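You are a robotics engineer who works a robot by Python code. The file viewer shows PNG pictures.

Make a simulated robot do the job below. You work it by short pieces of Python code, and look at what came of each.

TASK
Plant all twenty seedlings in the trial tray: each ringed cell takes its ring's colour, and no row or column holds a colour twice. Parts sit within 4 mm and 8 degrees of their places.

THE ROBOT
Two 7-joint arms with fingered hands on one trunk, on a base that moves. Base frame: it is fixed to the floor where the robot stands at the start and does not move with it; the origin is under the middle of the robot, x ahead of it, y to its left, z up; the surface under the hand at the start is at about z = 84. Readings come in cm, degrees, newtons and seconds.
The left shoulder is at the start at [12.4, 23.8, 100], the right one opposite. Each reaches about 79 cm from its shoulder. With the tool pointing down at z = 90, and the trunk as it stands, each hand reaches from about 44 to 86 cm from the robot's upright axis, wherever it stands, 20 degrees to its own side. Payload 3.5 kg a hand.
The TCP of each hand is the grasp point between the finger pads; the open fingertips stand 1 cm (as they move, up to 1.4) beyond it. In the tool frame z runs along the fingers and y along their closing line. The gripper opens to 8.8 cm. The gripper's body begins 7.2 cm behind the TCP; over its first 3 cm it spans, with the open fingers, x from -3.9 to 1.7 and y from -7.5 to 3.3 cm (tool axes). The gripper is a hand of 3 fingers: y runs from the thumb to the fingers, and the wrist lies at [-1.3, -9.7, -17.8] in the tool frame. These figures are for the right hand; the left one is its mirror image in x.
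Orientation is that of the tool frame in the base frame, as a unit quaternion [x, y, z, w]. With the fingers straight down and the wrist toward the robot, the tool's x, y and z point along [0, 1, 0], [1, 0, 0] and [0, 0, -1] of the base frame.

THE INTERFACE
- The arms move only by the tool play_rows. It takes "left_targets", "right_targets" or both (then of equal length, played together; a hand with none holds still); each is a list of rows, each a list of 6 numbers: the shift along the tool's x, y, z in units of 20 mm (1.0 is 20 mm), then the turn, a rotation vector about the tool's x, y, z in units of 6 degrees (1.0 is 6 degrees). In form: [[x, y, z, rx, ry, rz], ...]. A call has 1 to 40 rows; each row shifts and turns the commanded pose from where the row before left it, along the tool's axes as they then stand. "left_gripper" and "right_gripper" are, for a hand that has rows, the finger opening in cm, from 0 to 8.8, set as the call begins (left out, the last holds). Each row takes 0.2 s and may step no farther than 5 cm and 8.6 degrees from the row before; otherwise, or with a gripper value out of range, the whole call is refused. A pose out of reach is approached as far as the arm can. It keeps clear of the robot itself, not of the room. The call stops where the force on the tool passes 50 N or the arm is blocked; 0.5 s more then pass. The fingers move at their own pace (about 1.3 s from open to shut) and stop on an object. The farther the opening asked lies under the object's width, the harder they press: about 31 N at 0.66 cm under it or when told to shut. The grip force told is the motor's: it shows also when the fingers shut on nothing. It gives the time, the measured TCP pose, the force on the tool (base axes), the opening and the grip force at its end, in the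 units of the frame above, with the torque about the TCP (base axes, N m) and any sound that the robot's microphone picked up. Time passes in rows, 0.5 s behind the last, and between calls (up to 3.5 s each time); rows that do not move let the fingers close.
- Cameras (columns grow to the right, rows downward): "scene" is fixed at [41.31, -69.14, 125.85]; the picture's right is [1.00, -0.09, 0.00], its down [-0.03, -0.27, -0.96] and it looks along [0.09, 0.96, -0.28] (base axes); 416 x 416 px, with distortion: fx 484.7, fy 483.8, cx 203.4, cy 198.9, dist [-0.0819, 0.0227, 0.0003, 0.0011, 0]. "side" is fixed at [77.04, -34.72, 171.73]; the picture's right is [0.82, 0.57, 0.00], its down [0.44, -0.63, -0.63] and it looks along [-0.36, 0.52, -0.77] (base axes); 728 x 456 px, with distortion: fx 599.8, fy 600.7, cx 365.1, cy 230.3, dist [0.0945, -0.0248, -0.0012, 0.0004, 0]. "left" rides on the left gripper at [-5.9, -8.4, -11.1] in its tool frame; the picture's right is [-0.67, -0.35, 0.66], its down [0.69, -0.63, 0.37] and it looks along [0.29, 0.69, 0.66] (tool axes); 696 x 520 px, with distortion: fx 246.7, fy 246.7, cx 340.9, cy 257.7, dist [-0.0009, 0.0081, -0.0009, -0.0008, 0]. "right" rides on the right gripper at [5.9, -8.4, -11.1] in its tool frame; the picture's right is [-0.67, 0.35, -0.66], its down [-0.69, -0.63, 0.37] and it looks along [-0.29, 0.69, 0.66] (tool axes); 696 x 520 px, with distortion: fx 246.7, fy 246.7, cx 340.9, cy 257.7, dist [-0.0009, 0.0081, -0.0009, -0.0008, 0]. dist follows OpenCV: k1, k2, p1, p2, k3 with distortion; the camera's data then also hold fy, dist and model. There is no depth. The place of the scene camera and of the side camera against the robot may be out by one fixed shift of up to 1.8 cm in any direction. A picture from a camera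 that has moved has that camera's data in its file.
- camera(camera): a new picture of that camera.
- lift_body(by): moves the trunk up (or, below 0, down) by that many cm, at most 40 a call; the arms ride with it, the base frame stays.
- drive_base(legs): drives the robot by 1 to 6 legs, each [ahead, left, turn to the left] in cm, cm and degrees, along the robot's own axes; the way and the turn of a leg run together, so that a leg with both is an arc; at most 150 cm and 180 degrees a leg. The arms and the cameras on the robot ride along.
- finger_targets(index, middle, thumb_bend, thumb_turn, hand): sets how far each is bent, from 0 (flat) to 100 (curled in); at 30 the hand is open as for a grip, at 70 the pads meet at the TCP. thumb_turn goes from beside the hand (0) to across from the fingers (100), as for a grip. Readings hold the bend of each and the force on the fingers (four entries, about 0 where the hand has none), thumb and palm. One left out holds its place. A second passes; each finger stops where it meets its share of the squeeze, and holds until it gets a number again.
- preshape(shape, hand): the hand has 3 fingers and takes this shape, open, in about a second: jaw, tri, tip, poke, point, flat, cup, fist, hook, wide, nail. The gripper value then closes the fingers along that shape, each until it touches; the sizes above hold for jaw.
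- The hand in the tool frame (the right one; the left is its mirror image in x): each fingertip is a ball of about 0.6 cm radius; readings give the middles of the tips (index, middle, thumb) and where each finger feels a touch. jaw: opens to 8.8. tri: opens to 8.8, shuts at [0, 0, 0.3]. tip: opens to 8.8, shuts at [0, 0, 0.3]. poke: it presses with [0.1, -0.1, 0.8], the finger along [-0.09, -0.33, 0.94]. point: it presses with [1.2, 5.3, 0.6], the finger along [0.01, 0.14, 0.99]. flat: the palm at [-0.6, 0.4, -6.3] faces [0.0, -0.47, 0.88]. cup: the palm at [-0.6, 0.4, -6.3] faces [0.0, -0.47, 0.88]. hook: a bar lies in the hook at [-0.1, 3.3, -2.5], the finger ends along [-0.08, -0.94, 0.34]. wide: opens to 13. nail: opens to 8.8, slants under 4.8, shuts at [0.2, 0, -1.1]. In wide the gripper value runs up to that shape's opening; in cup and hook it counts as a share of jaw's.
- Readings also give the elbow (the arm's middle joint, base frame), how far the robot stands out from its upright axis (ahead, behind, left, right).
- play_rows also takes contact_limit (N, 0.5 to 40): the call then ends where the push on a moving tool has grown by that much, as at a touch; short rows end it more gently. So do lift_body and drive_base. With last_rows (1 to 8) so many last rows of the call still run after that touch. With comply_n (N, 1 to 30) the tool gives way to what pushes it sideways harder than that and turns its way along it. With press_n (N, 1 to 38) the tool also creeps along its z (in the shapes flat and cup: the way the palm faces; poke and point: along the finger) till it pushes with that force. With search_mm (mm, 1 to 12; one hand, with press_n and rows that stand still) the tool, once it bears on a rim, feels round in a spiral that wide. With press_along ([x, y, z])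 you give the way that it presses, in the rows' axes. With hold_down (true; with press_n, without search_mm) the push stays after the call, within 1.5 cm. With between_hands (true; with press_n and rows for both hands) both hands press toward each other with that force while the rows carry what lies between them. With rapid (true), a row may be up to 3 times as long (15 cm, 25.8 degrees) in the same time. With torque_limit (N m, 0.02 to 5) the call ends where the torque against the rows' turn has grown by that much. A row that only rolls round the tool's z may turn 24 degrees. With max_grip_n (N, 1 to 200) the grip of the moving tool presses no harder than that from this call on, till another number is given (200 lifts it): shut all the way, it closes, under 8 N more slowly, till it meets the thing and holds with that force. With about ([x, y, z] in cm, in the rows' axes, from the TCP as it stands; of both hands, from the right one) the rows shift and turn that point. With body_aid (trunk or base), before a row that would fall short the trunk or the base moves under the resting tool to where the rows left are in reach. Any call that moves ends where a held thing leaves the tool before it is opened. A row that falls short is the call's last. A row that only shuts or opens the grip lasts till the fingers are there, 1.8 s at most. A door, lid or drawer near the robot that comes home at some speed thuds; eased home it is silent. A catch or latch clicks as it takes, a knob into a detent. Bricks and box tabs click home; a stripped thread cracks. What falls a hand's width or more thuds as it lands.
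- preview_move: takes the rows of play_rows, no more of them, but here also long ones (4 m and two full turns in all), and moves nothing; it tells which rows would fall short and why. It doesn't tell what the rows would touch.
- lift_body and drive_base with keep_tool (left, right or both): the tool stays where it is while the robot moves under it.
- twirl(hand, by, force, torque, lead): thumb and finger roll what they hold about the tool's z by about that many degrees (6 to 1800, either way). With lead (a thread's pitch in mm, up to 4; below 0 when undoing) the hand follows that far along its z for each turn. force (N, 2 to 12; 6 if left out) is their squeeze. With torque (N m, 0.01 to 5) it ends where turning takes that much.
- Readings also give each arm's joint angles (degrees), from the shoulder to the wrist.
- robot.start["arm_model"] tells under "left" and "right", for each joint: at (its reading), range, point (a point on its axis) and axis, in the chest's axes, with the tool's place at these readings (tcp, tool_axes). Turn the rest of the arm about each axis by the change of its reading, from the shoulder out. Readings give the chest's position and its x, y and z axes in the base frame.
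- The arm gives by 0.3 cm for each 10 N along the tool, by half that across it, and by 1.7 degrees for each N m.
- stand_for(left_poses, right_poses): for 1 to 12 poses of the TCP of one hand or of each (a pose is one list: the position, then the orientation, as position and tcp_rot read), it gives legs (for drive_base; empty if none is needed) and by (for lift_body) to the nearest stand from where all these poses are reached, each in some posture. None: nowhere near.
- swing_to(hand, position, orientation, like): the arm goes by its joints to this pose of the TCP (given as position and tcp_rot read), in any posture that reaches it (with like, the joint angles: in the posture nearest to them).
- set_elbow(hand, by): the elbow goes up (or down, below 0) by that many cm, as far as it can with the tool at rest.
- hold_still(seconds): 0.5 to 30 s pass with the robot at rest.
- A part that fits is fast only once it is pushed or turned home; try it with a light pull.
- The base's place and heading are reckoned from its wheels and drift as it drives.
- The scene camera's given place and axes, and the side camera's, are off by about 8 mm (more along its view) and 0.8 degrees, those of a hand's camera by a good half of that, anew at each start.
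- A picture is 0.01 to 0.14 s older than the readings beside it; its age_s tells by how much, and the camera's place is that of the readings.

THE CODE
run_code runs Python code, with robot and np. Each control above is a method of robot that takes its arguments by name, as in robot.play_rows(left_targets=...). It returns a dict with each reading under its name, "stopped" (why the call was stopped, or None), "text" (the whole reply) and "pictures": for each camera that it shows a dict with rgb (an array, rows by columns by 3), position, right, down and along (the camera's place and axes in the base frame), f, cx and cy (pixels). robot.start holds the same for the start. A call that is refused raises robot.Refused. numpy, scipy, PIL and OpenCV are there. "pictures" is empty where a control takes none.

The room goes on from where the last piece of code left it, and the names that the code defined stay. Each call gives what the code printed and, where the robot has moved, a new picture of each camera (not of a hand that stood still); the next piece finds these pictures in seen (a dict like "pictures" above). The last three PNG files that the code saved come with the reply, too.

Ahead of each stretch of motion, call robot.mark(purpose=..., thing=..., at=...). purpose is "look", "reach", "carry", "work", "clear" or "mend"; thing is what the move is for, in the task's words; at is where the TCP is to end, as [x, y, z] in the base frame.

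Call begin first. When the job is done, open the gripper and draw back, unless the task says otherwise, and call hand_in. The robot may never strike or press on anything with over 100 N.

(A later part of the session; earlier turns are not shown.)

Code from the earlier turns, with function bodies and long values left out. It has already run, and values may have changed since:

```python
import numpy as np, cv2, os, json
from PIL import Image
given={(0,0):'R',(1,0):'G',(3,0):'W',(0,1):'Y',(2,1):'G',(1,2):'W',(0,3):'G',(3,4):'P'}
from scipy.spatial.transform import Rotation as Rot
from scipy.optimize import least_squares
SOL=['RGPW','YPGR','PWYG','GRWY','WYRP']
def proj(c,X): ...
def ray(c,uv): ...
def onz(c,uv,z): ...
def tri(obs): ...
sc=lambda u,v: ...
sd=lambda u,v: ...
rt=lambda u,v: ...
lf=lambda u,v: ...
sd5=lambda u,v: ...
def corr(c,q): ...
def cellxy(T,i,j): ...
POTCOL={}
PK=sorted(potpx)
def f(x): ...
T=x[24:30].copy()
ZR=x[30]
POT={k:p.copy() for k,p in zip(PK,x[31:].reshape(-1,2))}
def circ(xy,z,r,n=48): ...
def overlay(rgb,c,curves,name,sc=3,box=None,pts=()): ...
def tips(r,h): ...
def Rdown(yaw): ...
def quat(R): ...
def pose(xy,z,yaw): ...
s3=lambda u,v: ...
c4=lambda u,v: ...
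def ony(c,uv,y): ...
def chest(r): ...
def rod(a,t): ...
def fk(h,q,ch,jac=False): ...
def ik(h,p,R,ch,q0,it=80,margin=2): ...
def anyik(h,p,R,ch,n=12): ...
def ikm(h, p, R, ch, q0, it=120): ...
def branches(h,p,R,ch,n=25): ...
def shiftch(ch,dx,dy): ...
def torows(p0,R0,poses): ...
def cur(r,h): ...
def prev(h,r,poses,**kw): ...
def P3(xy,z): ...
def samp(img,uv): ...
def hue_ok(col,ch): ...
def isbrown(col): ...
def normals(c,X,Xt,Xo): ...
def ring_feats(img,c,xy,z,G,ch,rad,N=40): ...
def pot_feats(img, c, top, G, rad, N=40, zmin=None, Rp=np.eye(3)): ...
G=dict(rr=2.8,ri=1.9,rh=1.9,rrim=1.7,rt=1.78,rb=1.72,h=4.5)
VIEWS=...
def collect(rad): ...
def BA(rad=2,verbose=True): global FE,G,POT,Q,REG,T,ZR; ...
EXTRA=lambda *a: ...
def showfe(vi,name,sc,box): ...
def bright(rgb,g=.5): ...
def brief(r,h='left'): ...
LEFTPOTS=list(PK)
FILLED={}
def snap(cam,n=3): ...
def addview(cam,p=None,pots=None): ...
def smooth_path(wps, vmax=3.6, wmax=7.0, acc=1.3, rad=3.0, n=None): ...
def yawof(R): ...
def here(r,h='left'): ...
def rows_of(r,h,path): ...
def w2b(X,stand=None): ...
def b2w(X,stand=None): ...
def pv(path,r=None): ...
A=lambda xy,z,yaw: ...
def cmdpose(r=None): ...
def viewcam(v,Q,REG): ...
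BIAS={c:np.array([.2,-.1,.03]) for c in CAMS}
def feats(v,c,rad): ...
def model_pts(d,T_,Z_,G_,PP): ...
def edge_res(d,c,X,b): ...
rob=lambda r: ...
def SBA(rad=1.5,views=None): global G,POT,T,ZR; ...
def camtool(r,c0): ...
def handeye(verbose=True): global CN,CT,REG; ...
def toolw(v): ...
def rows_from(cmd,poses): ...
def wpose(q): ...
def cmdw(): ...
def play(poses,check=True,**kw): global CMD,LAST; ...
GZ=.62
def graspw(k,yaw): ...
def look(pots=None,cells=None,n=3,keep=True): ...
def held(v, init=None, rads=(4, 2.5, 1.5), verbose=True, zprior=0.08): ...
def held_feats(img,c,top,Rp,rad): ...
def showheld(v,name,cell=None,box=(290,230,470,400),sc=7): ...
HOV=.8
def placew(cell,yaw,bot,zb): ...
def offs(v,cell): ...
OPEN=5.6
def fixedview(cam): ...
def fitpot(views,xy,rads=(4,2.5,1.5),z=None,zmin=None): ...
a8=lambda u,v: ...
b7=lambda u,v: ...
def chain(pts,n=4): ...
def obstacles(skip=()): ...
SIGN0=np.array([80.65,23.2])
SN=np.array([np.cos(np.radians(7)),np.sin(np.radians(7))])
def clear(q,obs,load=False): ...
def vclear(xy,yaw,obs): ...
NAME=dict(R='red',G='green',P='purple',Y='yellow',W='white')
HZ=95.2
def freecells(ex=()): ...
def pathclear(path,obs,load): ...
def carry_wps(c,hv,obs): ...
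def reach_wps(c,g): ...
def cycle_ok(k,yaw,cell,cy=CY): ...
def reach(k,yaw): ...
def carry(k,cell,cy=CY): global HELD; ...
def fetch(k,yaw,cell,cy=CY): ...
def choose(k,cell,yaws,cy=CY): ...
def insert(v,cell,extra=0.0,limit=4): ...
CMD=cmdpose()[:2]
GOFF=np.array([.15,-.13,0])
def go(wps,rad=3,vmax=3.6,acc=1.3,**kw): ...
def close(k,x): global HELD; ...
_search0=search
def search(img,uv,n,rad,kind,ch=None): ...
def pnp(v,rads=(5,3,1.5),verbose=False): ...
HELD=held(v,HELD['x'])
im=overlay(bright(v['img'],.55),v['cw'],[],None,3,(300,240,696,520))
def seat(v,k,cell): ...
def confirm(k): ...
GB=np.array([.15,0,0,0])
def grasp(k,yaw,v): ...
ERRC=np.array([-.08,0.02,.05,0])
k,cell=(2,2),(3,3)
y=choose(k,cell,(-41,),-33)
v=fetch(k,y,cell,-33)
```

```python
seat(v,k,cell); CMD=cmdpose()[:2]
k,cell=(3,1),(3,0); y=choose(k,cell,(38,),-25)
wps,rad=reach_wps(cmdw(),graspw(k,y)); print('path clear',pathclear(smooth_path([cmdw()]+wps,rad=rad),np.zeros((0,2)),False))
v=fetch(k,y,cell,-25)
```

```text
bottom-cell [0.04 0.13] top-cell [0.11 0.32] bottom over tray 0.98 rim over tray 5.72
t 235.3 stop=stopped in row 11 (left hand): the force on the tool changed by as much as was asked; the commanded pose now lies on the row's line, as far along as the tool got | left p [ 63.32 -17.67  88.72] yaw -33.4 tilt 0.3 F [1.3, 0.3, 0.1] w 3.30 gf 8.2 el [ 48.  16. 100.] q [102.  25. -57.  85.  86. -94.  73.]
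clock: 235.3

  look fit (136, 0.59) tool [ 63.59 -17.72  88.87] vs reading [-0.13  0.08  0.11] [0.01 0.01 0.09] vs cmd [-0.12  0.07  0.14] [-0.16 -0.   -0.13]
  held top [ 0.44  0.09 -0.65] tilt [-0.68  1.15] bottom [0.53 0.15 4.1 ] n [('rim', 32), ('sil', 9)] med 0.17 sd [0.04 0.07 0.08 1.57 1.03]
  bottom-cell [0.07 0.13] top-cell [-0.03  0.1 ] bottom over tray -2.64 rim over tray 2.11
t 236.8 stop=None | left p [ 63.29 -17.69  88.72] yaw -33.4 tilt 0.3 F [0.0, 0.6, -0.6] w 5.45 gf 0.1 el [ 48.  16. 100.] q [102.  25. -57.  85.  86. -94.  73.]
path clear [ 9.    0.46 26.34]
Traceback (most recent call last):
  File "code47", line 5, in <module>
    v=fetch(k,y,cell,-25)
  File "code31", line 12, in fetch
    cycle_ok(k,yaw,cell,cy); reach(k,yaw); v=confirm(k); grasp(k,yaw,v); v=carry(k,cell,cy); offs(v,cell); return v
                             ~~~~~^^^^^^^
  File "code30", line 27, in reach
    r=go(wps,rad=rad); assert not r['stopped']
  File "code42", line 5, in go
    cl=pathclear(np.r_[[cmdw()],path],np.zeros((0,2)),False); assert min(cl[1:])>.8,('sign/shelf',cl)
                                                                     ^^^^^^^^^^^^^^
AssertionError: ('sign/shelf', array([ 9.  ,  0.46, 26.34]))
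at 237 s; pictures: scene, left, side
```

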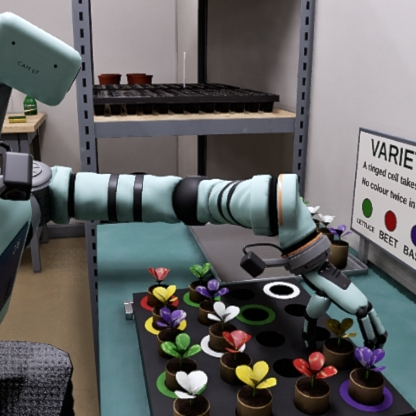

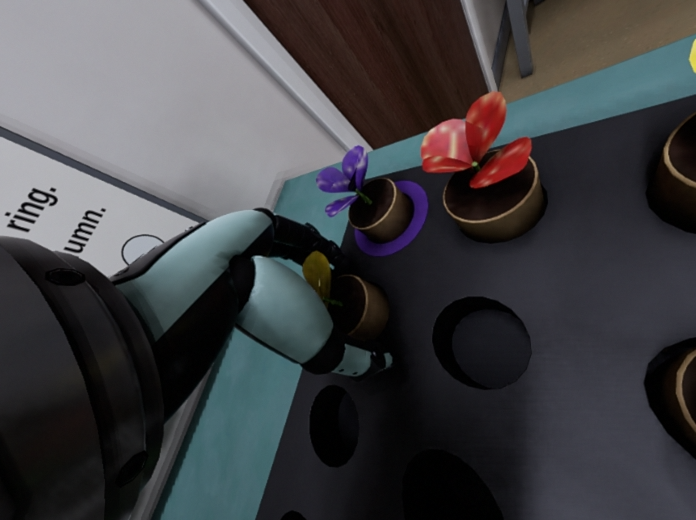

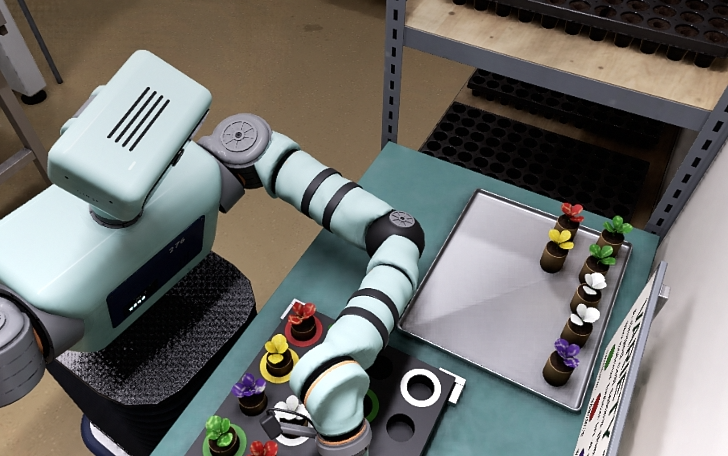

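```python
def fetch_via(k,yaw,cell,cy,via_in,via_out):
    global HELD
    assert POTCOL[k]==SOL[cell[1]][cell[0]] and cell not in FILLED
    cycle_ok(k,yaw,cell,cy); c=cmdw(); g=graspw(k,yaw)
    wps=[np.r_[c[:2],97.,c[3]],np.r_[via_in[:2],97.,via_in[2]],np.r_[g[:2],96.6,yaw],np.r_[g[:2],HZ,yaw]]; rad=[2.8,5,1.3]
    print('in clear',pathclear(smooth_path([c]+wps,rad=rad)[4:],obstacles(),False))
    robot.mark(purpose='reach',thing=NAME[POTCOL[k]]+' seedling',at=w2b(g[:3]).round(1).tolist())
    r=go(wps,rad=rad); assert not r['stopped']
    v=confirm(k); return v
def carry_via(k,cell,cy,via,zc):
    global HELD
    hv=placew(cell,cy,HELD['bot']+[-.05,0,0],T[5]+HOV)-ERRC; c=cmdw()
    wps=[np.r_[c[:2],zc,c[3]],np.r_[via[:2],zc,via[2]],np.r_[hv[:2],zc,cy],hv]; rad=[2.5,5,2.]
    cl=pathclear(smooth_path([c]+wps,rad=rad),obstacles(),True); print('out clear',cl); assert cl.min()>.7
    robot.mark(purpose='carry',thing=NAME[POTCOL[k]]+' seedling',at=w2b(hv[:3]-[0,0,3.45]).round(1).tolist())
    r=go(wps,rad=rad); assert not r['stopped'] and r['left_gripper_width']>2.5
    v=look(cells=freecells()); HELD=held(v,HELD['x']); showheld(v,'a.png',cell,sc=5); offs(v,cell); return v
v=fetch_via(k,40,cell,-25,np.array([69.5,22.,33]),None)
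pw,Rw=toolw(v); print('hover clear',clear(np.r_[pw,40],obstacles([('p',k)])))
grasp(k,40,v)
v=carry_via(k,cell,-25,np.array([68.,21.,25]),95.)
```

```text
in clear [ 1.59  2.16 26.18]
t 241.4 stop=None | left p [76.42 24.99 95.16] yaw 39.6 tilt 0.3 F [0.0, -0.9, -0.5] w 5.47 gf 0.0 el [ 43.  32. 106.] q [ 104.   60.  -62.   68.   93. -111.  103.]
  look fit (143, 0.48) tool [76.37 24.9  95.22] vs reading [-0.19 -0.04  0.  ] [0.06 0.   0.05] vs cmd [-0.25 -0.07  0.02] [ 0.07  0.06 -0.08]
  pot (3, 1) shift [-0.    0.02] 33 0.26
hover clear (np.float64(2.538157076175853), np.float64(2.253693787573694), np.float64(26.309589244223968))
t 244.5 stop=None | left p [76.75 25.14 88.78] yaw 39.6 tilt 0.3 F [-0.9, -0.3, -0.6] w 5.47 gf 0.0 el [ 43.  33. 103.] q [  97.   60.  -62.   71.   87. -104.  104.]
  held top [ 0.18 -0.21 -0.62] tilt [-0.19 -0.38] bottom [ 0.15 -0.19  4.13] n [('rim', 34), ('sil', 14)] med 0.22 sd [0.03 0.04 0.07 0.42 0.73]
t 246.2 stop=None | left p [76.75 25.14 88.78] yaw 39.6 tilt 0.3 F [0.0, 0.0, -0.6] w 3.35 gf 8.1 el [ 43.  33. 103.] q [  97.   60.  -62.   71.   87. -104.  104.]
  touch [[-0.51, 1.73, 0.24], [0.82, 1.67, 0.28], [0.02, -1.88, 0.26]] [4.5, 1.7, 0.0, 0.0, 6.2, 0.0]
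  held top [ 0.21 -0.02 -0.65] tilt [-0.21  0.32] bottom [ 0.24 -0.    4.1 ] n [('rim', 33), ('sil', 15)] med 0.30 sd [0.02 0.05 0.07 0.39 0.69]
out clear [ 2.    2.05 26.95]
t 249.3 stop=None | left p [61.3   2.58 92.21] yaw -25.2 tilt 0.1 F [-0.5, -0.5, -0.5] w 3.28 gf 7.3 el [ 42.  34. 102.] q [ 94.  60. -50. 113.  99. -96.  76.]
  look fit (409, 0.44) tool [61.37  2.49 92.32] vs reading [-0.18  0.18 -0.01] [0.04 0.01 0.14] vs cmd [-0.08 -0.07  0.06] [-0.04 -0.03  0.05]
  held top [ 0.24 -0.05 -0.67] tilt [-0.18  0.39] bottom [ 0.27 -0.04  4.08] n [('rim', 33), ('sil', 48)] med 0.29 sd [0.02 0.04 0.06 0.32 0.22]
  bottom-cell [0.01 0.  ] top-cell [-0.02 -0.02] bottom over tray 0.83 rim over tray 5.58
at 249 s; pictures: scene, left, side, a.png
```

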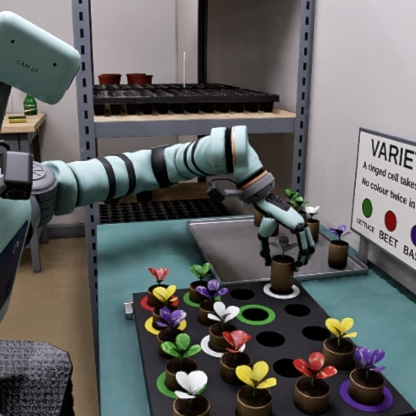

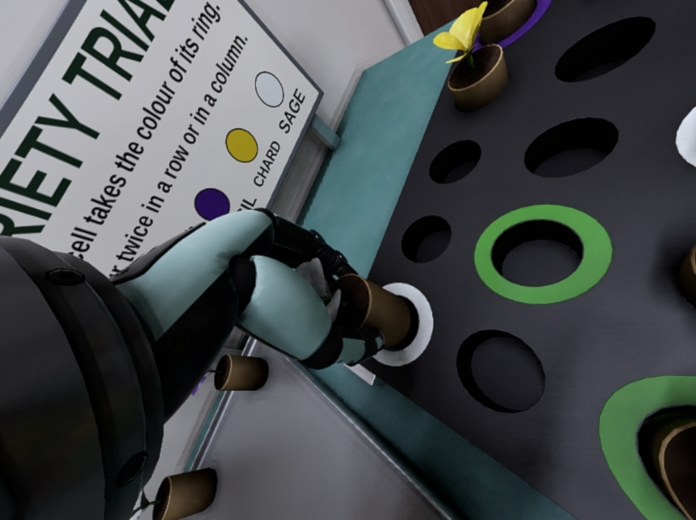

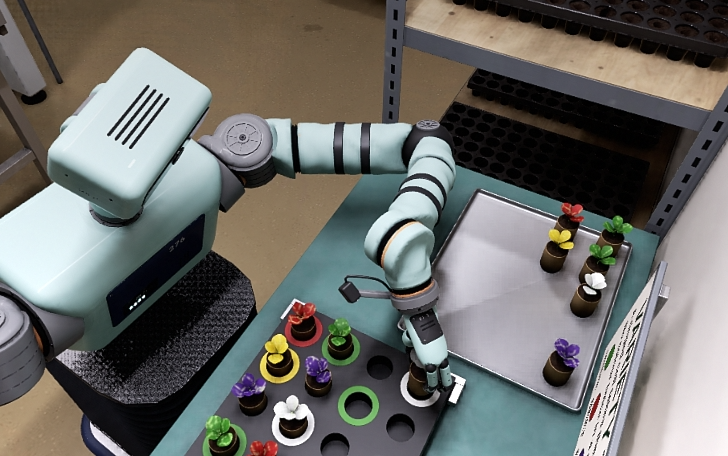

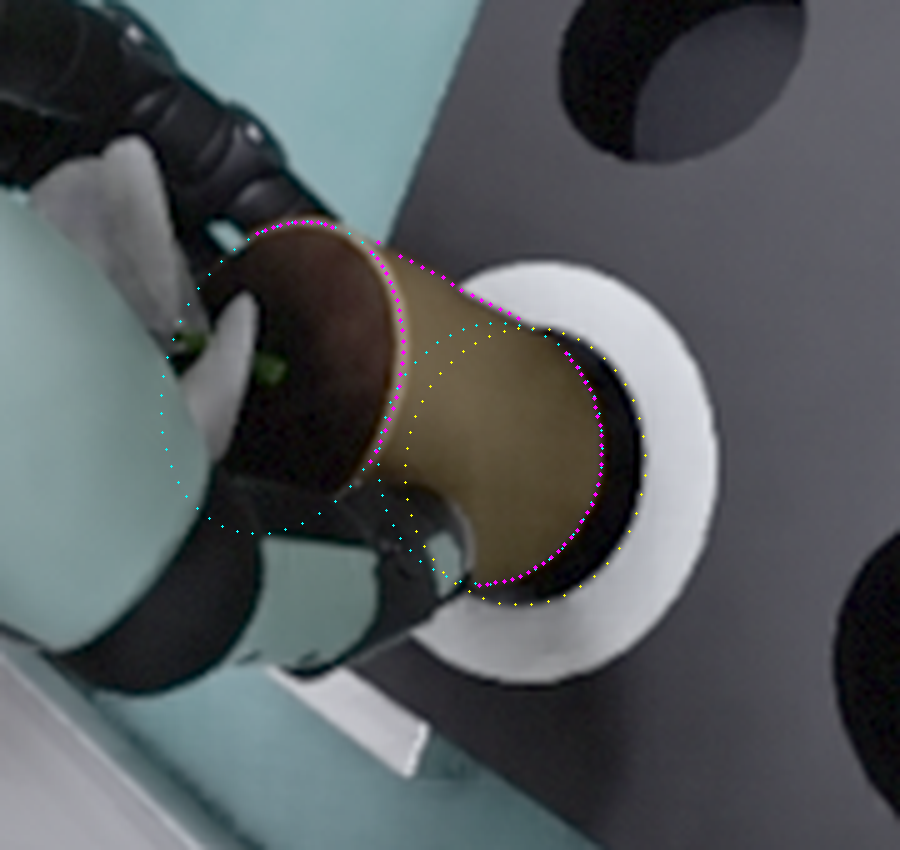

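```python
seat(v,k,cell); CMD=cmdpose()[:2]
C={v_['cam']:v_['cw'] for v_ in VIEWS[:4]}
pts=[tri([(C['side'],s3(1420,787)),(C['scene'],c4(1040,192)),(C['right'],np.array(rt(989,12)))])[0],
 tri([(C['scene'],c4(1003,597)),(C['right'],np.array(rt(797,343))),(C['left'],np.array(lf(322,390)))])[0],
 tri([(C['scene'],c4(1069,512)),(C['right'],np.array(rt(909,338))),(C['left'],np.array(lf(334,210))),(C['side'],s3(1258,1072))])[0],
 tri([(C['scene'],c4(1162,563)),(C['right'],np.array(rt(997,433))),(C['left'],np.array(lf(448,59))),(C['side'],s3(1214,1222))])[0]]
print(np.array(pts),[(p[:2]-SIGN0)@SN for p in pts])
k,cell=(3,0),(2,0); o=obstacles([('p',k)]); print(POT[k])
for y in (-70,-62,-55,-50,50,58,66,74,82):
    try: cycle_ok(k,y,cell,-41); s_='ok'
    except AssertionError as e: s_=str(e)[:130]
    print(y,vclear(POT[k],y,o),s_)
```

```text
bottom-cell [0.01 0.  ] top-cell [-0.02 -0.02] bottom over tray 0.83 rim over tray 5.58
t 252.1 stop=stopped in row 11 (left hand): the force on the tool changed by as much as was asked; the commanded pose now lies on the row's line, as far along as the tool got | left p [61.25  2.57 88.67] yaw -25.2 tilt 0.1 F [-0.6, -0.6, 2.4] w 3.31 gf 7.4 el [ 42.  34. 100.] q [ 89.  60. -51. 114.  93. -93.  76.]
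clock: 252.1

  look fit (301, 0.52) tool [61.31  2.56 88.87] vs reading [-0.14  0.09  0.04] [ 0.01 -0.02  0.04] vs cmd [-0.14  0.06  0.01] [-0.02 -0.01  0.1 ]
  held top [ 0.27 -0.03 -0.67] tilt [-0.59 -0.25] bottom [0.25 0.02 4.08] n [('rim', 36), ('sil', 6)] med 0.19 sd [0.03 0.07 0.08 0.84 0.98]
  bottom-cell [-0.01  0.02] top-cell [-0.05  0.06] bottom over tray -2.62 rim over tray 2.13
t 253.4 stop=None | left p [61.28  2.68 88.78] yaw -25.2 tilt 0.1 F [0.4, 0.1, 0.5] w 5.34 gf 0.0 el [ 42.  34. 100.] q [ 89.  60. -51. 114.  93. -93.  76.]
[[ 81.19  22.87 111.71]
 [ 81.03  22.75  90.44]
 [ 81.59  17.19  96.86]
 [ 82.57   9.26  96.87]] [np.float64(0.49907064088264735), np.float64(0.32287114587970295), np.float64(0.19689014569437308), np.float64(0.20526467832822345)]
[76.7  17.59]
-70 [ 6.83  1.01 22.46] left hand would fall short: row 2, 5 (row 2: the arm is stretched; short by 0.3 cm and 1.0 degrees; another posture of the arm rea
-62 [ 6.94  1.4  22.69] ok
-55 [ 7.12  0.93 23.05] ok
-50 [ 7.3   0.62 23.39] ok
50 [ 7.43  0.22 33.2 ] ok
58 [ 6.97  0.55 32.85] ok
66 [ 6.6   0.95 32.58] ok
74 [ 6.34  0.23 32.4 ] ok
82 [ 6.22 -1.26 32.3 ] ok
at 253 s; pictures: scene, left, side
```

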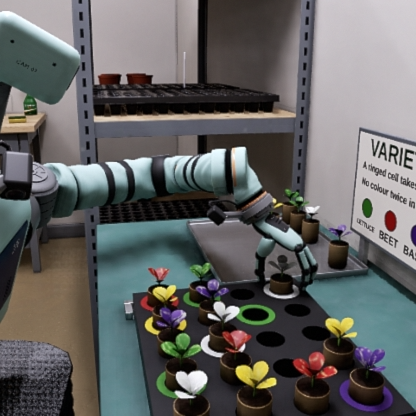

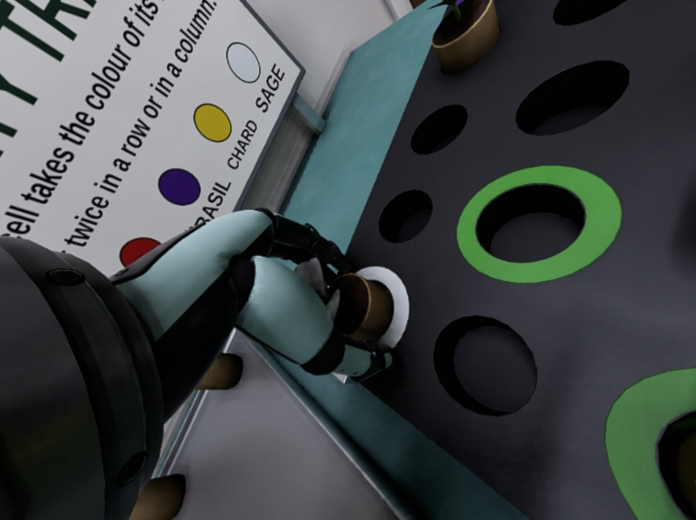

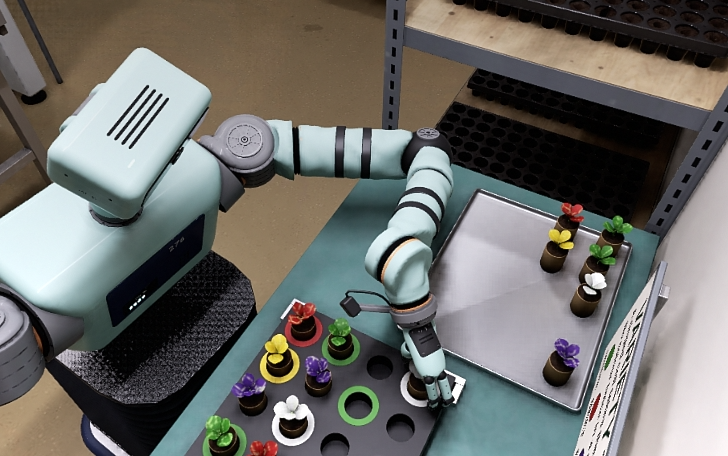

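```python
SIGN0=SIGN0+.2*SN; GB=np.array([.08,0,0,0])
v=fetch_via(k,-61,cell,-41,np.array([70.5,15.,-58]),None)
pw,Rw=toolw(v); print('hover clear',clear(np.r_[pw,-61],obstacles([('p',k)])))
grasp(k,-61,v)
v=carry_via(k,cell,-41,np.array([58.5,12.5,-48]),95.5)
```

```text
in clear [ 1.59  1.53 22.74]
t 256.0 stop=None | left p [76.5  17.42 95.13] yaw -61.3 tilt 0.2 F [-0.2, -1.0, 0.0] w 5.39 gf 0.1 el [ 46.  28. 104.] q [ 101.   48.  -36.   39.  125. -107.  -14.]
  look fit (185, 0.5) tool [76.44 17.49 95.14] vs reading [-0.27  0.08 -0.08] [0.02 0.03 0.14] vs cmd [-0.19  0.09 -0.06] [-0.21  0.05  0.02]
  pot (3, 0) shift [ 0.01 -0.04] 28 0.42
hover clear (np.float64(8.168036620590653), np.float64(1.7121323937867339), np.float64(22.625278720333142))
t 259.1 stop=None | left p [76.59 17.48 88.73] yaw -61.2 tilt 0.0 F [-0.1, 0.0, 0.5] w 5.39 gf 0.1 el [ 45.  29. 100.] q [  92.   48.  -34.   45.  121. -100.  -18.]
  held top [ 0.25  0.05 -0.62] tilt [-1.49  0.13] bottom [0.26 0.17 4.13] n [('rim', 36), ('sil', 24)] med 0.28 sd [0.03 0.05 0.07 0.56 0.25]
t 260.8 stop=None | left p [76.57 17.46 88.75] yaw -61.2 tilt 0.0 F [0.0, -0.1, -0.6] w 3.37 gf 5.3 el [ 45.  29. 100.] q [  92.   48.  -34.   45.  121. -100.  -18.]
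  touch [[-0.41, 1.79, 0.26], [0.78, 1.78, 0.25], [-0.01, -1.91, 0.16]] [3.2, 1.7, 0.0, 0.0, 5.0, 0.0]
  held top [ 0.29  0.09 -0.58] tilt [-1.24  0.49] bottom [0.33 0.2  4.16] n [('rim', 37), ('sil', 22)] med 0.26 sd [0.03 0.06 0.07 0.61 0.24]
out clear [ 1.37  1.36 22.8 ]
t 263.9 stop=None | left p [54.18  2.09 92.29] yaw -41.1 tilt 0.1 F [-0.6, 0.7, -0.8] w 3.19 gf 5.7 el [ 40.  36. 102.] q [ 90.  66. -45. 126. 105. -92.  67.]
  look fit (433, 0.37) tool [54.2   1.93 92.31] vs reading [-0.13 -0.09  0.06] [0.03 0.01 0.02] vs cmd [-0.25  0.12 -0.01] [-0.05 -0.02  0.25]
  held top [ 0.37  0.04 -0.6 ] tilt [-0.6  -0.73] bottom [0.31 0.09 4.15] n [('rim', 35), ('sil', 43)] med 0.42 sd [0.02 0.05 0.06 0.35 0.23]
  bottom-cell [-0.23  0.19] top-cell [-0.23  0.27] bottom over tray 0.75 rim over tray 5.50
at 264 s; pictures: scene, left, side, a.png
```

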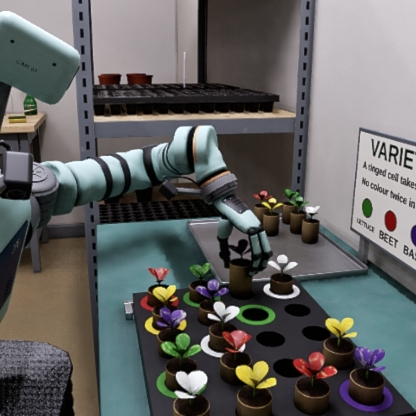

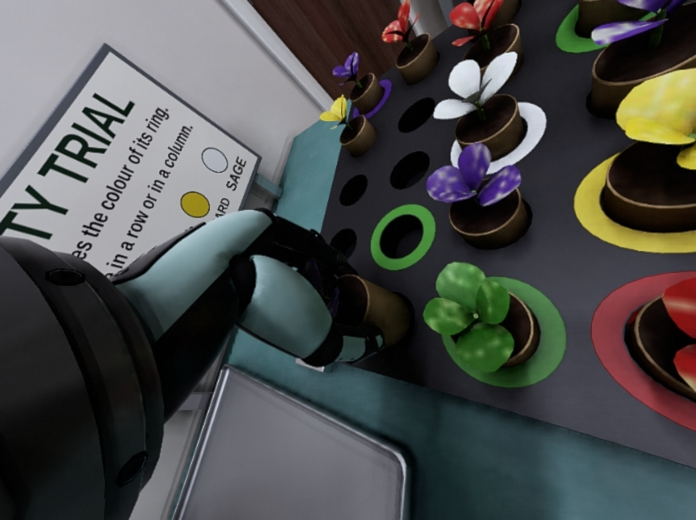

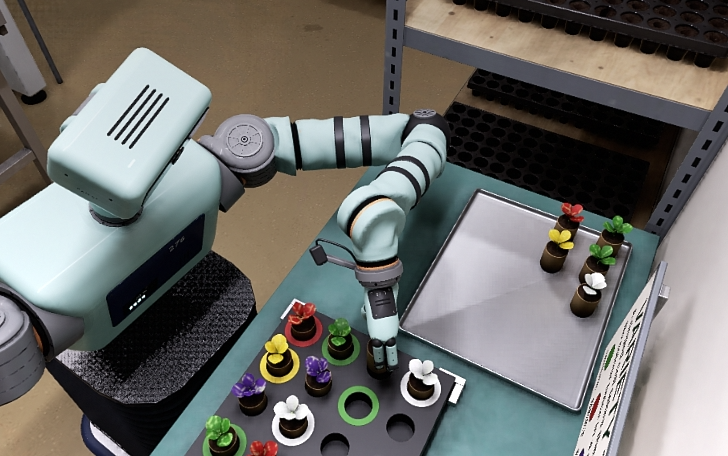

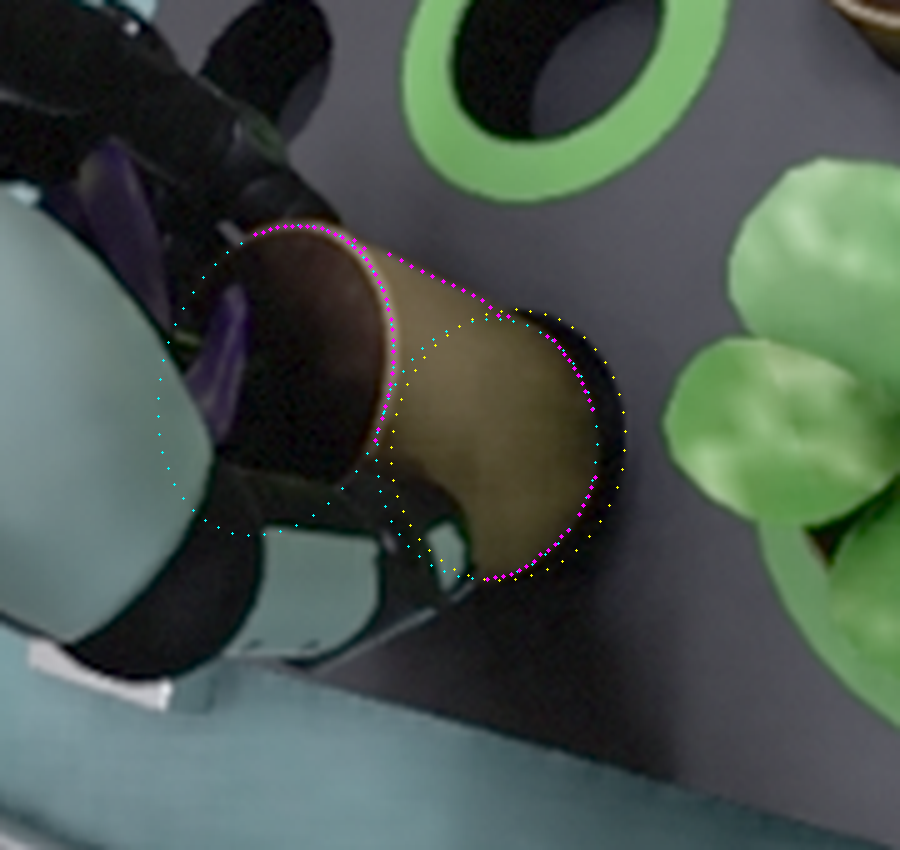

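```python
ERRC=np.array([-.12,0.05,.05,0]); GB=np.array([.15,0,0,0])
seat(v,k,cell); CMD=cmdpose()[:2]
k,cell=(3,2),(2,3); y=choose(k,cell,(-15,0),-38); v=fetch(k,y,cell,-38)
```

```text
bottom-cell [-0.23  0.19] top-cell [-0.23  0.27] bottom over tray 0.75 rim over tray 5.50
t 266.8 stop=stopped in row 12 (left hand): the force on the tool changed by as much as was asked; the commanded pose now lies on the row's line, as far along as the tool got | left p [54.19  1.62 88.79] yaw -41.1 tilt 0.2 F [0.5, 0.4, 0.8] w 3.21 gf 7.4 el [ 40.  36. 100.] q [ 85.  64. -47. 126.  98. -89.  67.]
clock: 266.8

  look fit (355, 0.35) tool [54.38  1.52 88.93] vs reading [-0.02  0.1  -0.  ] [0.01 0.06 0.05] vs cmd [-0.25 -0.07  0.1 ] [-0.1   0.    0.21]
  held top [ 0.41  0.15 -0.61] tilt [-0.67  3.34] bottom [0.69 0.2  4.13] n [('rim', 31), ('sil', 7)] med 0.24 sd [0.03 0.07 0.08 1.16 0.87]
  bottom-cell [ 0.28 -0.01] top-cell [ 0.06 -0.18] bottom over tray -2.62 rim over tray 2.13
t 268.1 stop=None | left p [54.19  1.61 88.77] yaw -41.1 tilt 0.2 F [0.2, 0.1, 0.5] w 5.47 gf 0.0 el [ 40.  36. 100.] q [ 85.  64. -47. 126.  98. -89.  67.]
t 271.7 stop=None | left p [75.43 31.21 95.04] yaw -15.5 tilt 0.4 F [0.2, 0.2, -0.7] w 5.48 gf 0.2 el [ 39.  37. 103.] q [ 90.  69. -39.  61. 108. -90.  22.]
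  look fit (84, 0.37) tool [75.18 31.28 95.07] vs reading [-0.17  0.24 -0.02] [-0.    0.01  0.01] vs cmd [-0.23 -0.02 -0.13] [ 0.18  0.21 -0.18]
  pot (3, 2) shift [0.01 0.01] 29 0.45
t 274.6 stop=None | left p [75.49 31.33 88.76] yaw -15.5 tilt 0.4 F [0.6, 0.8, 1.3] w 5.48 gf 0.0 el [ 38.  38. 100.] q [ 81.  68. -39.  65. 103. -82.  20.]
  held top [ 0.22 -0.13 -0.61] tilt [-0.64 -0.48] bottom [ 0.18 -0.08  4.14] n [('rim', 31), ('sil', 14)] med 0.13 sd [0.03 0.06 0.08 1.97 1.05]
t 276.4 stop=None | left p [75.48 31.34 88.77] yaw -15.5 tilt 0.4 F [-0.4, -0.3, 0.9] w 3.17 gf 8.0 el [ 38.  38. 100.] q [ 81.  68. -39.  65. 103. -82.  20.]
  touch [[-0.34, 1.7, 0.26], [0.86, 1.73, 0.24], [0.04, -1.96, 0.25]] [5.3, 2.8, 0.0, 0.0, 7.8, 0.0]
  held top [ 0.26 -0.03 -0.59] tilt [-0.55 -1.11] bottom [0.17 0.02 4.16] n [('rim', 36), ('sil', 14)] med 0.24 sd [0.03 0.07 0.08 1.1  0.61]
  carry z 99.0 [3.5, 2.5]
t 281.8 stop=None | left p [ 56.81 -18.54  92.32] yaw -38.2 tilt 0.2 F [0.8, 0.3, -0.3] w 3.08 gf 7.9 el [ 48.  16. 104.] q [109.  29. -61.  96.  94. -96.  82.]
  look fit (194, 0.38) tool [ 57.13 -18.66  92.48] vs reading [-0.13  0.02 -0.01] [-0.01  0.03  0.05] vs cmd [-0.09 -0.19  0.16] [0.25 0.03 0.18]
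  held top [ 0.26 -0.03 -0.59] tilt [-0.37  0.02] bottom [0.26 0.01 4.16] n [('rim', 36), ('sil', 52)] med 0.38 sd [0.02 0.04 0.06 0.31 0.21]
  bottom-cell [ 0.1  -0.11] top-cell [ 0.08 -0.11] bottom over tray 0.91 rim over tray 5.66
at 282 s; pictures: scene, left, side, a.png
```

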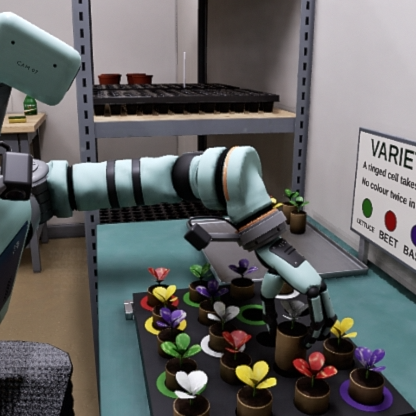

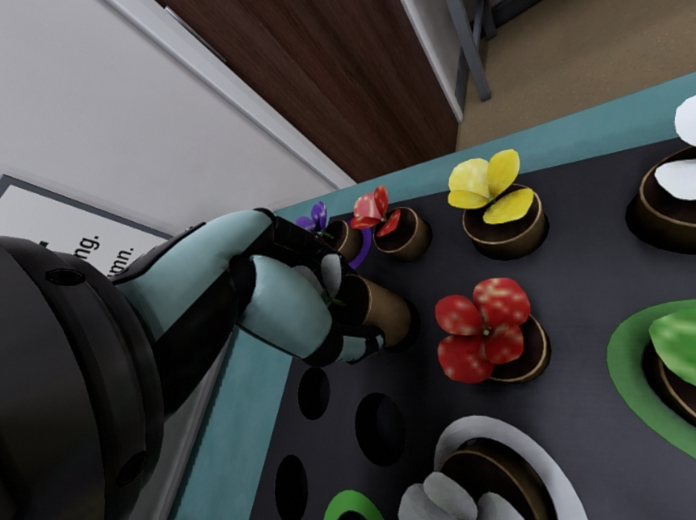

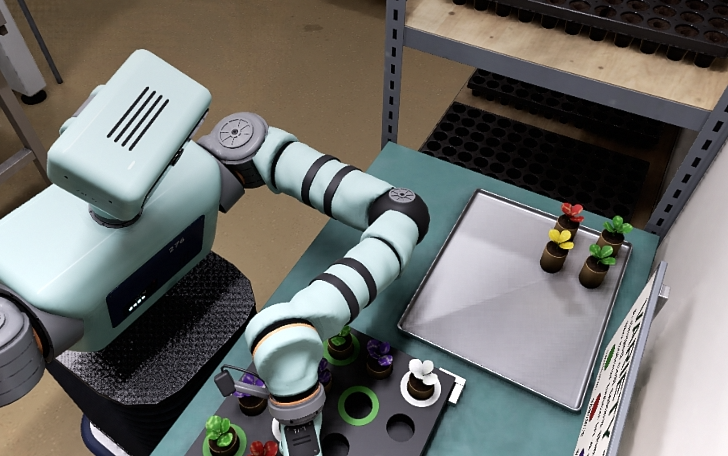

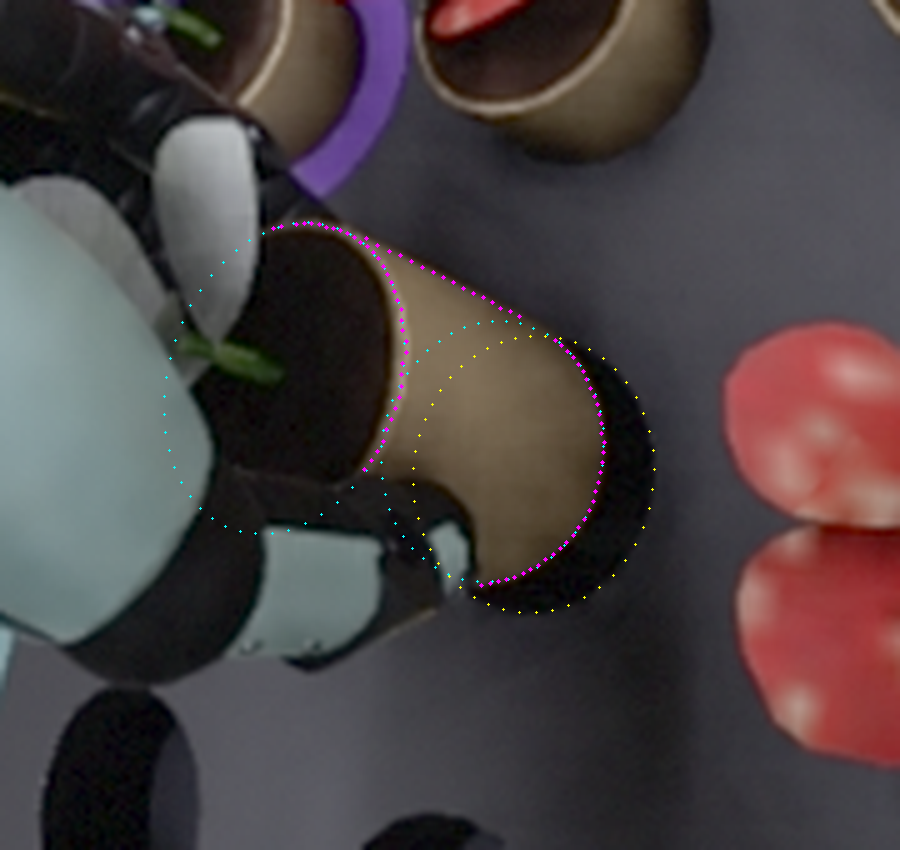

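```python
ERRC=np.array([-.1,0,.08,0])
seat(v,k,cell); CMD=cmdpose()[:2]
k,cell=(2,3),(2,2); y=choose(k,cell,(-42,51),-35); v=fetch(k,y,cell,-35)
```

```text
bottom-cell [ 0.1  -0.11] top-cell [ 0.08 -0.11] bottom over tray 0.91 rim over tray 5.66
t 284.6 stop=stopped in row 11 (left hand): the force on the tool changed by as much as was asked; the commanded pose now lies on the row's line, as far along as the tool got | left p [ 56.93 -18.48  88.88] yaw -38.2 tilt 0.3 F [-0.1, -0.5, 0.4] w 3.08 gf 7.9 el [ 48.  17. 102.] q [105.  29. -63.  98.  89. -94.  82.]
clock: 284.6

  look fit (158, 0.45) tool [ 57.11 -18.44  88.98] vs reading [-0.02  0.09  0.14] [0.03 0.02 0.07] vs cmd [-0.11 -0.02  0.08] [0.21 0.05 0.12]
  held top [ 0.29  0.   -0.6 ] tilt [-0.09  0.74] bottom [0.35 0.01 4.15] n [('rim', 35), ('sil', 8)] med 0.26 sd [0.03 0.07 0.08 1.07 0.83]
  bottom-cell [0.15 0.18] top-cell [0.11 0.12] bottom over tray -2.58 rim over tray 2.17
t 286.0 stop=None | left p [ 56.94 -18.47  88.85] yaw -38.2 tilt 0.2 F [0.5, -0.3, -0.8] w 5.51 gf 0.1 el [ 48.  17. 102.] q [105.  29. -63.  98.  89. -94.  82.]
t 290.7 stop=None | left p [67.53 36.83 95.14] yaw -41.9 tilt 0.3 F [-0.3, -0.4, 1.0] w 5.53 gf 0.1 el [ 34.  42. 102.] q [  78.   78.  -28.   62.  133. -103.   -6.]
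  look fit (115, 0.46) tool [67.37 36.83 95.18] vs reading [-0.26  0.11 -0.02] [-0.02  0.03  0.04] vs cmd [-0.1   0.05 -0.02] [0.07 0.23 0.29]
  pot (2, 3) shift [0.02 0.  ] 31 0.42
t 294.4 stop=None | left p [67.44 36.8  88.69] yaw -41.8 tilt 0.3 F [-0.4, -0.3, 0.7] w 5.53 gf 0.0 el [34. 42. 99.] q [ 68.  78. -25.  67. 129. -93. -11.]
  held top [ 0.29  0.06 -0.64] tilt [-0.96 -0.18] bottom [0.28 0.13 4.11] n [('rim', 32), ('sil', 17)] med 0.20 sd [0.03 0.06 0.07 1.13 0.58]
t 296.1 stop=None | left p [67.44 36.8  88.68] yaw -41.8 tilt 0.3 F [0.3, -0.3, 0.3] w 3.27 gf 7.6 el [34. 42. 99.] q [ 68.  78. -25.  67. 129. -93. -11.]
  touch [[-0.3, 1.77, 0.36], [0.75, 1.77, 0.32], [0.02, -1.94, 0.18]] [5.0, 3.1, 0.0, 0.0, 7.7, 0.0]
  held top [ 0.39  0.11 -0.61] tilt [-1.11  0.26] bottom [0.42 0.2  4.14] n [('rim', 36), ('sil', 26)] med 0.27 sd [0.03 0.05 0.07 0.51 0.22]
  carry z 99.0 [3.5, 2.5]
  cmd drift [-0.07 -0.01 -0.13]
t 301.4 stop=None | left p [ 55.69 -11.48  92.2 ] yaw -35.2 tilt 0.2 F [1.0, 0.6, -0.2] w 3.17 gf 7.6 el [ 47.  23. 104.] q [105.  42. -60. 111.  96. -97.  86.]
  look fit (259, 0.57) tool [ 55.91 -11.58  92.24] vs reading [-0.03  0.02 -0.02] [0.04 0.04 0.04] vs cmd [-0.17  0.18 -0.02] [-0.05  0.03  0.08]
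  held top [ 0.43  0.03 -0.66] tilt [-0.31 -1.28] bottom [0.32 0.06 4.08] n [('rim', 36), ('sil', 49)] med 0.41 sd [0.02 0.05 0.06 0.35 0.23]
  bottom-cell [-0.22  0.23] top-cell [-0.18  0.34] bottom over tray 0.75 rim over tray 5.50
at 301 s; pictures: scene, left, side, a.png
```

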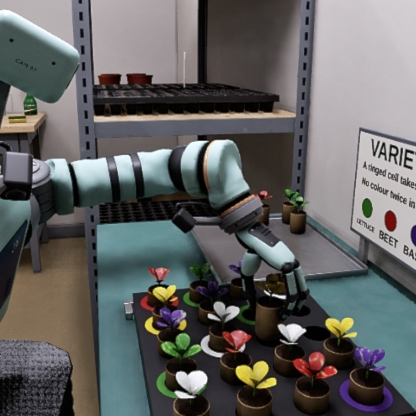

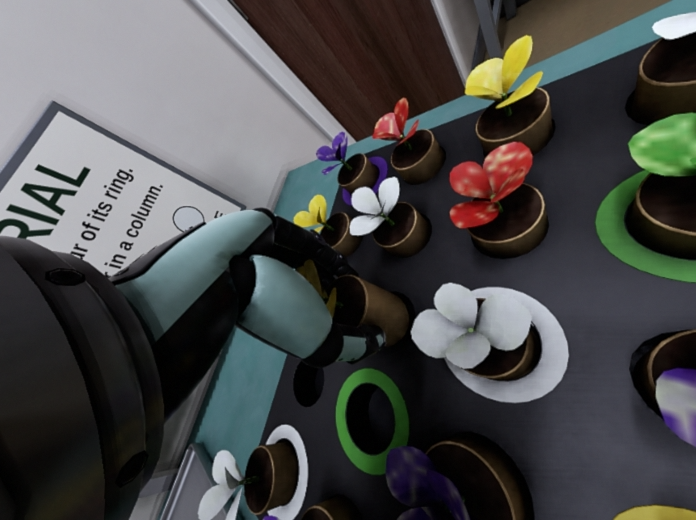

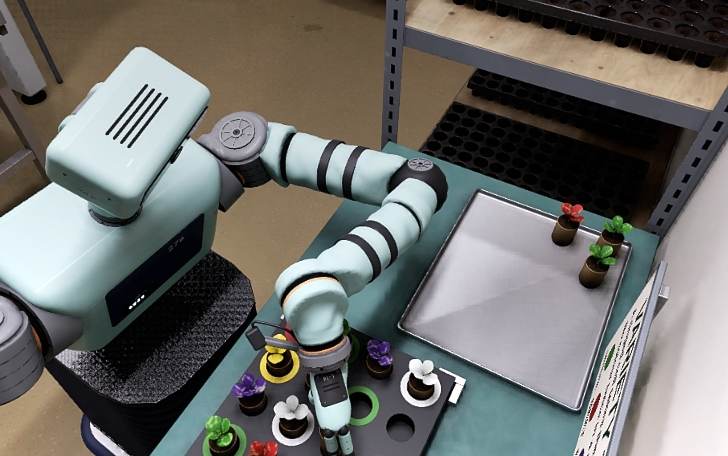

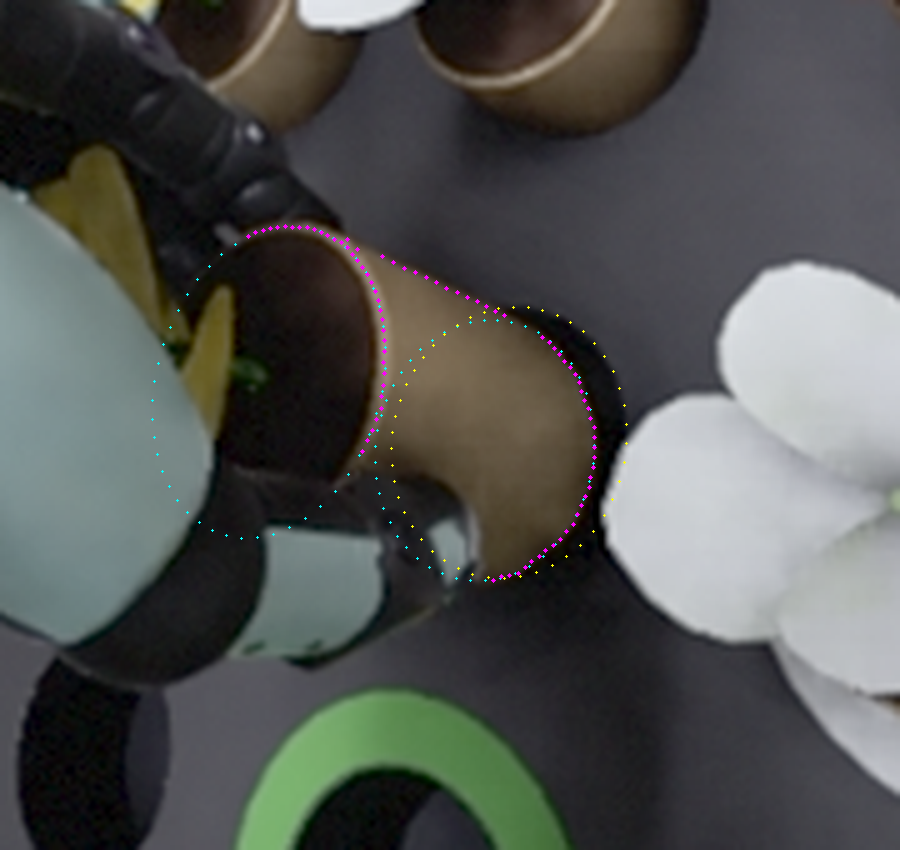

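```python
seat(v,k,cell); CMD=cmdpose()[:2]
k,cell=(3,3),(3,2); y=choose(k,cell,(-12,0,12),-35); v=fetch(k,y,cell,-35)
```

```text
bottom-cell [-0.22  0.23] top-cell [-0.18  0.34] bottom over tray 0.75 rim over tray 5.50
t 304.5 stop=stopped in row 12 (left hand): the force on the tool changed by as much as was asked; the commanded pose now lies on the row's line, as far along as the tool got | left p [ 55.96 -12.05  88.72] yaw -35.2 tilt 0.2 F [0.0, -0.7, 1.0] w 3.18 gf 7.6 el [ 47.  23. 102.] q [102.  40. -62. 111.  90. -95.  86.]
clock: 304.5

  look fit (215, 0.76) tool [ 56.11 -12.    88.82] vs reading [-0.03  0.13 -0.01] [-0.02  0.03  0.01] vs cmd [-0.12  0.08  0.14] [0.02 0.05 0.16]
  held top [ 0.44  0.07 -0.68] tilt [-1.19  0.82] bottom [0.51 0.17 4.07] n [('rim', 37), ('sil', 8)] med 0.27 sd [0.04 0.07 0.08 0.94 0.91]
  bottom-cell [ 0.17 -0.09] top-cell [ 0.06 -0.09] bottom over tray -2.65 rim over tray 2.10
t 305.9 stop=None | left p [ 55.87 -11.85  88.64] yaw -35.2 tilt 0.2 F [-0.7, -0.7, -0.2] w 5.49 gf 0.1 el [ 47.  23. 102.] q [102.  40. -62. 111.  90. -95.  86.]
t 310.9 stop=None | left p [74.36 37.67 95.13] yaw -12.3 tilt 0.3 F [-0.5, -0.3, -1.6] w 5.51 gf 0.1 el [ 38.  38. 104.] q [ 88.  72. -38.  54. 110. -89.  15.]
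  look fit (65, 0.45) tool [74.15 37.71 95.08] vs reading [-0.19  0.1  -0.03] [-0.01  0.01 -0.  ] vs cmd [-0.17  0.07 -0.12] [-0.08  0.19 -0.17]
  pot (3, 3) shift [0.01 0.  ] 29 0.54
t 313.9 stop=None | left p [74.52 37.48 88.74] yaw -12.5 tilt 0.3 F [-0.7, -0.5, -0.6] w 5.51 gf 0.0 el [ 37.  39. 100.] q [ 80.  71. -38.  58. 107. -80.  12.]
  held top [ 0.22 -0.2  -0.6 ] tilt [-0.75 -0.13] bottom [ 0.21 -0.14  4.15] n [('rim', 31), ('sil', 16)] med 0.21 sd [0.03 0.07 0.08 2.04 1.1 ]
t 315.6 stop=None | left p [74.5  37.49 88.75] yaw -12.5 tilt 0.3 F [-0.5, 0.7, 0.2] w 3.20 gf 8.3 el [ 37.  39. 100.] q [ 80.  72. -38.  58. 107. -80.  12.]
  touch [[-0.43, 1.71, 0.34], [0.79, 1.81, 0.26], [0.05, -1.96, 0.16]] [5.2, 2.6, 0.0, 0.1, 7.8, 0.0]
  held top [ 0.26 -0.04 -0.59] tilt [ 0.01 -0.34] bottom [ 0.23 -0.04  4.16] n [('rim', 35), ('sil', 15)] med 0.19 sd [0.03 0.07 0.08 0.91 0.5 ]
  carry z 98.0 [3.5, 2.5]
t 320.6 stop=None | left p [ 62.79 -10.92  92.24] yaw -35.2 tilt 0.1 F [0.4, 0.1, 0.4] w 3.19 gf 7.7 el [ 47.  22. 103.] q [103.  39. -57.  95.  94. -93.  70.]
  look fit (169, 0.53) tool [ 63.01 -10.98  92.35] vs reading [-0.09  0.07  0.01] [-0.06  0.    0.2 ] vs cmd [-0.13 -0.06  0.07] [0.13 0.18 0.17]
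  held top [ 0.31 -0.04 -0.58] tilt [-1.04 -0.58] bottom [0.27 0.05 4.17] n [('rim', 33), ('sil', 32)] med 0.34 sd [0.02 0.05 0.06 0.34 0.23]
  bottom-cell [ 0.08 -0.03] top-cell [0.06 0.05] bottom over tray 0.77 rim over tray 5.52
at 321 s; pictures: scene, left, side, a.png
```

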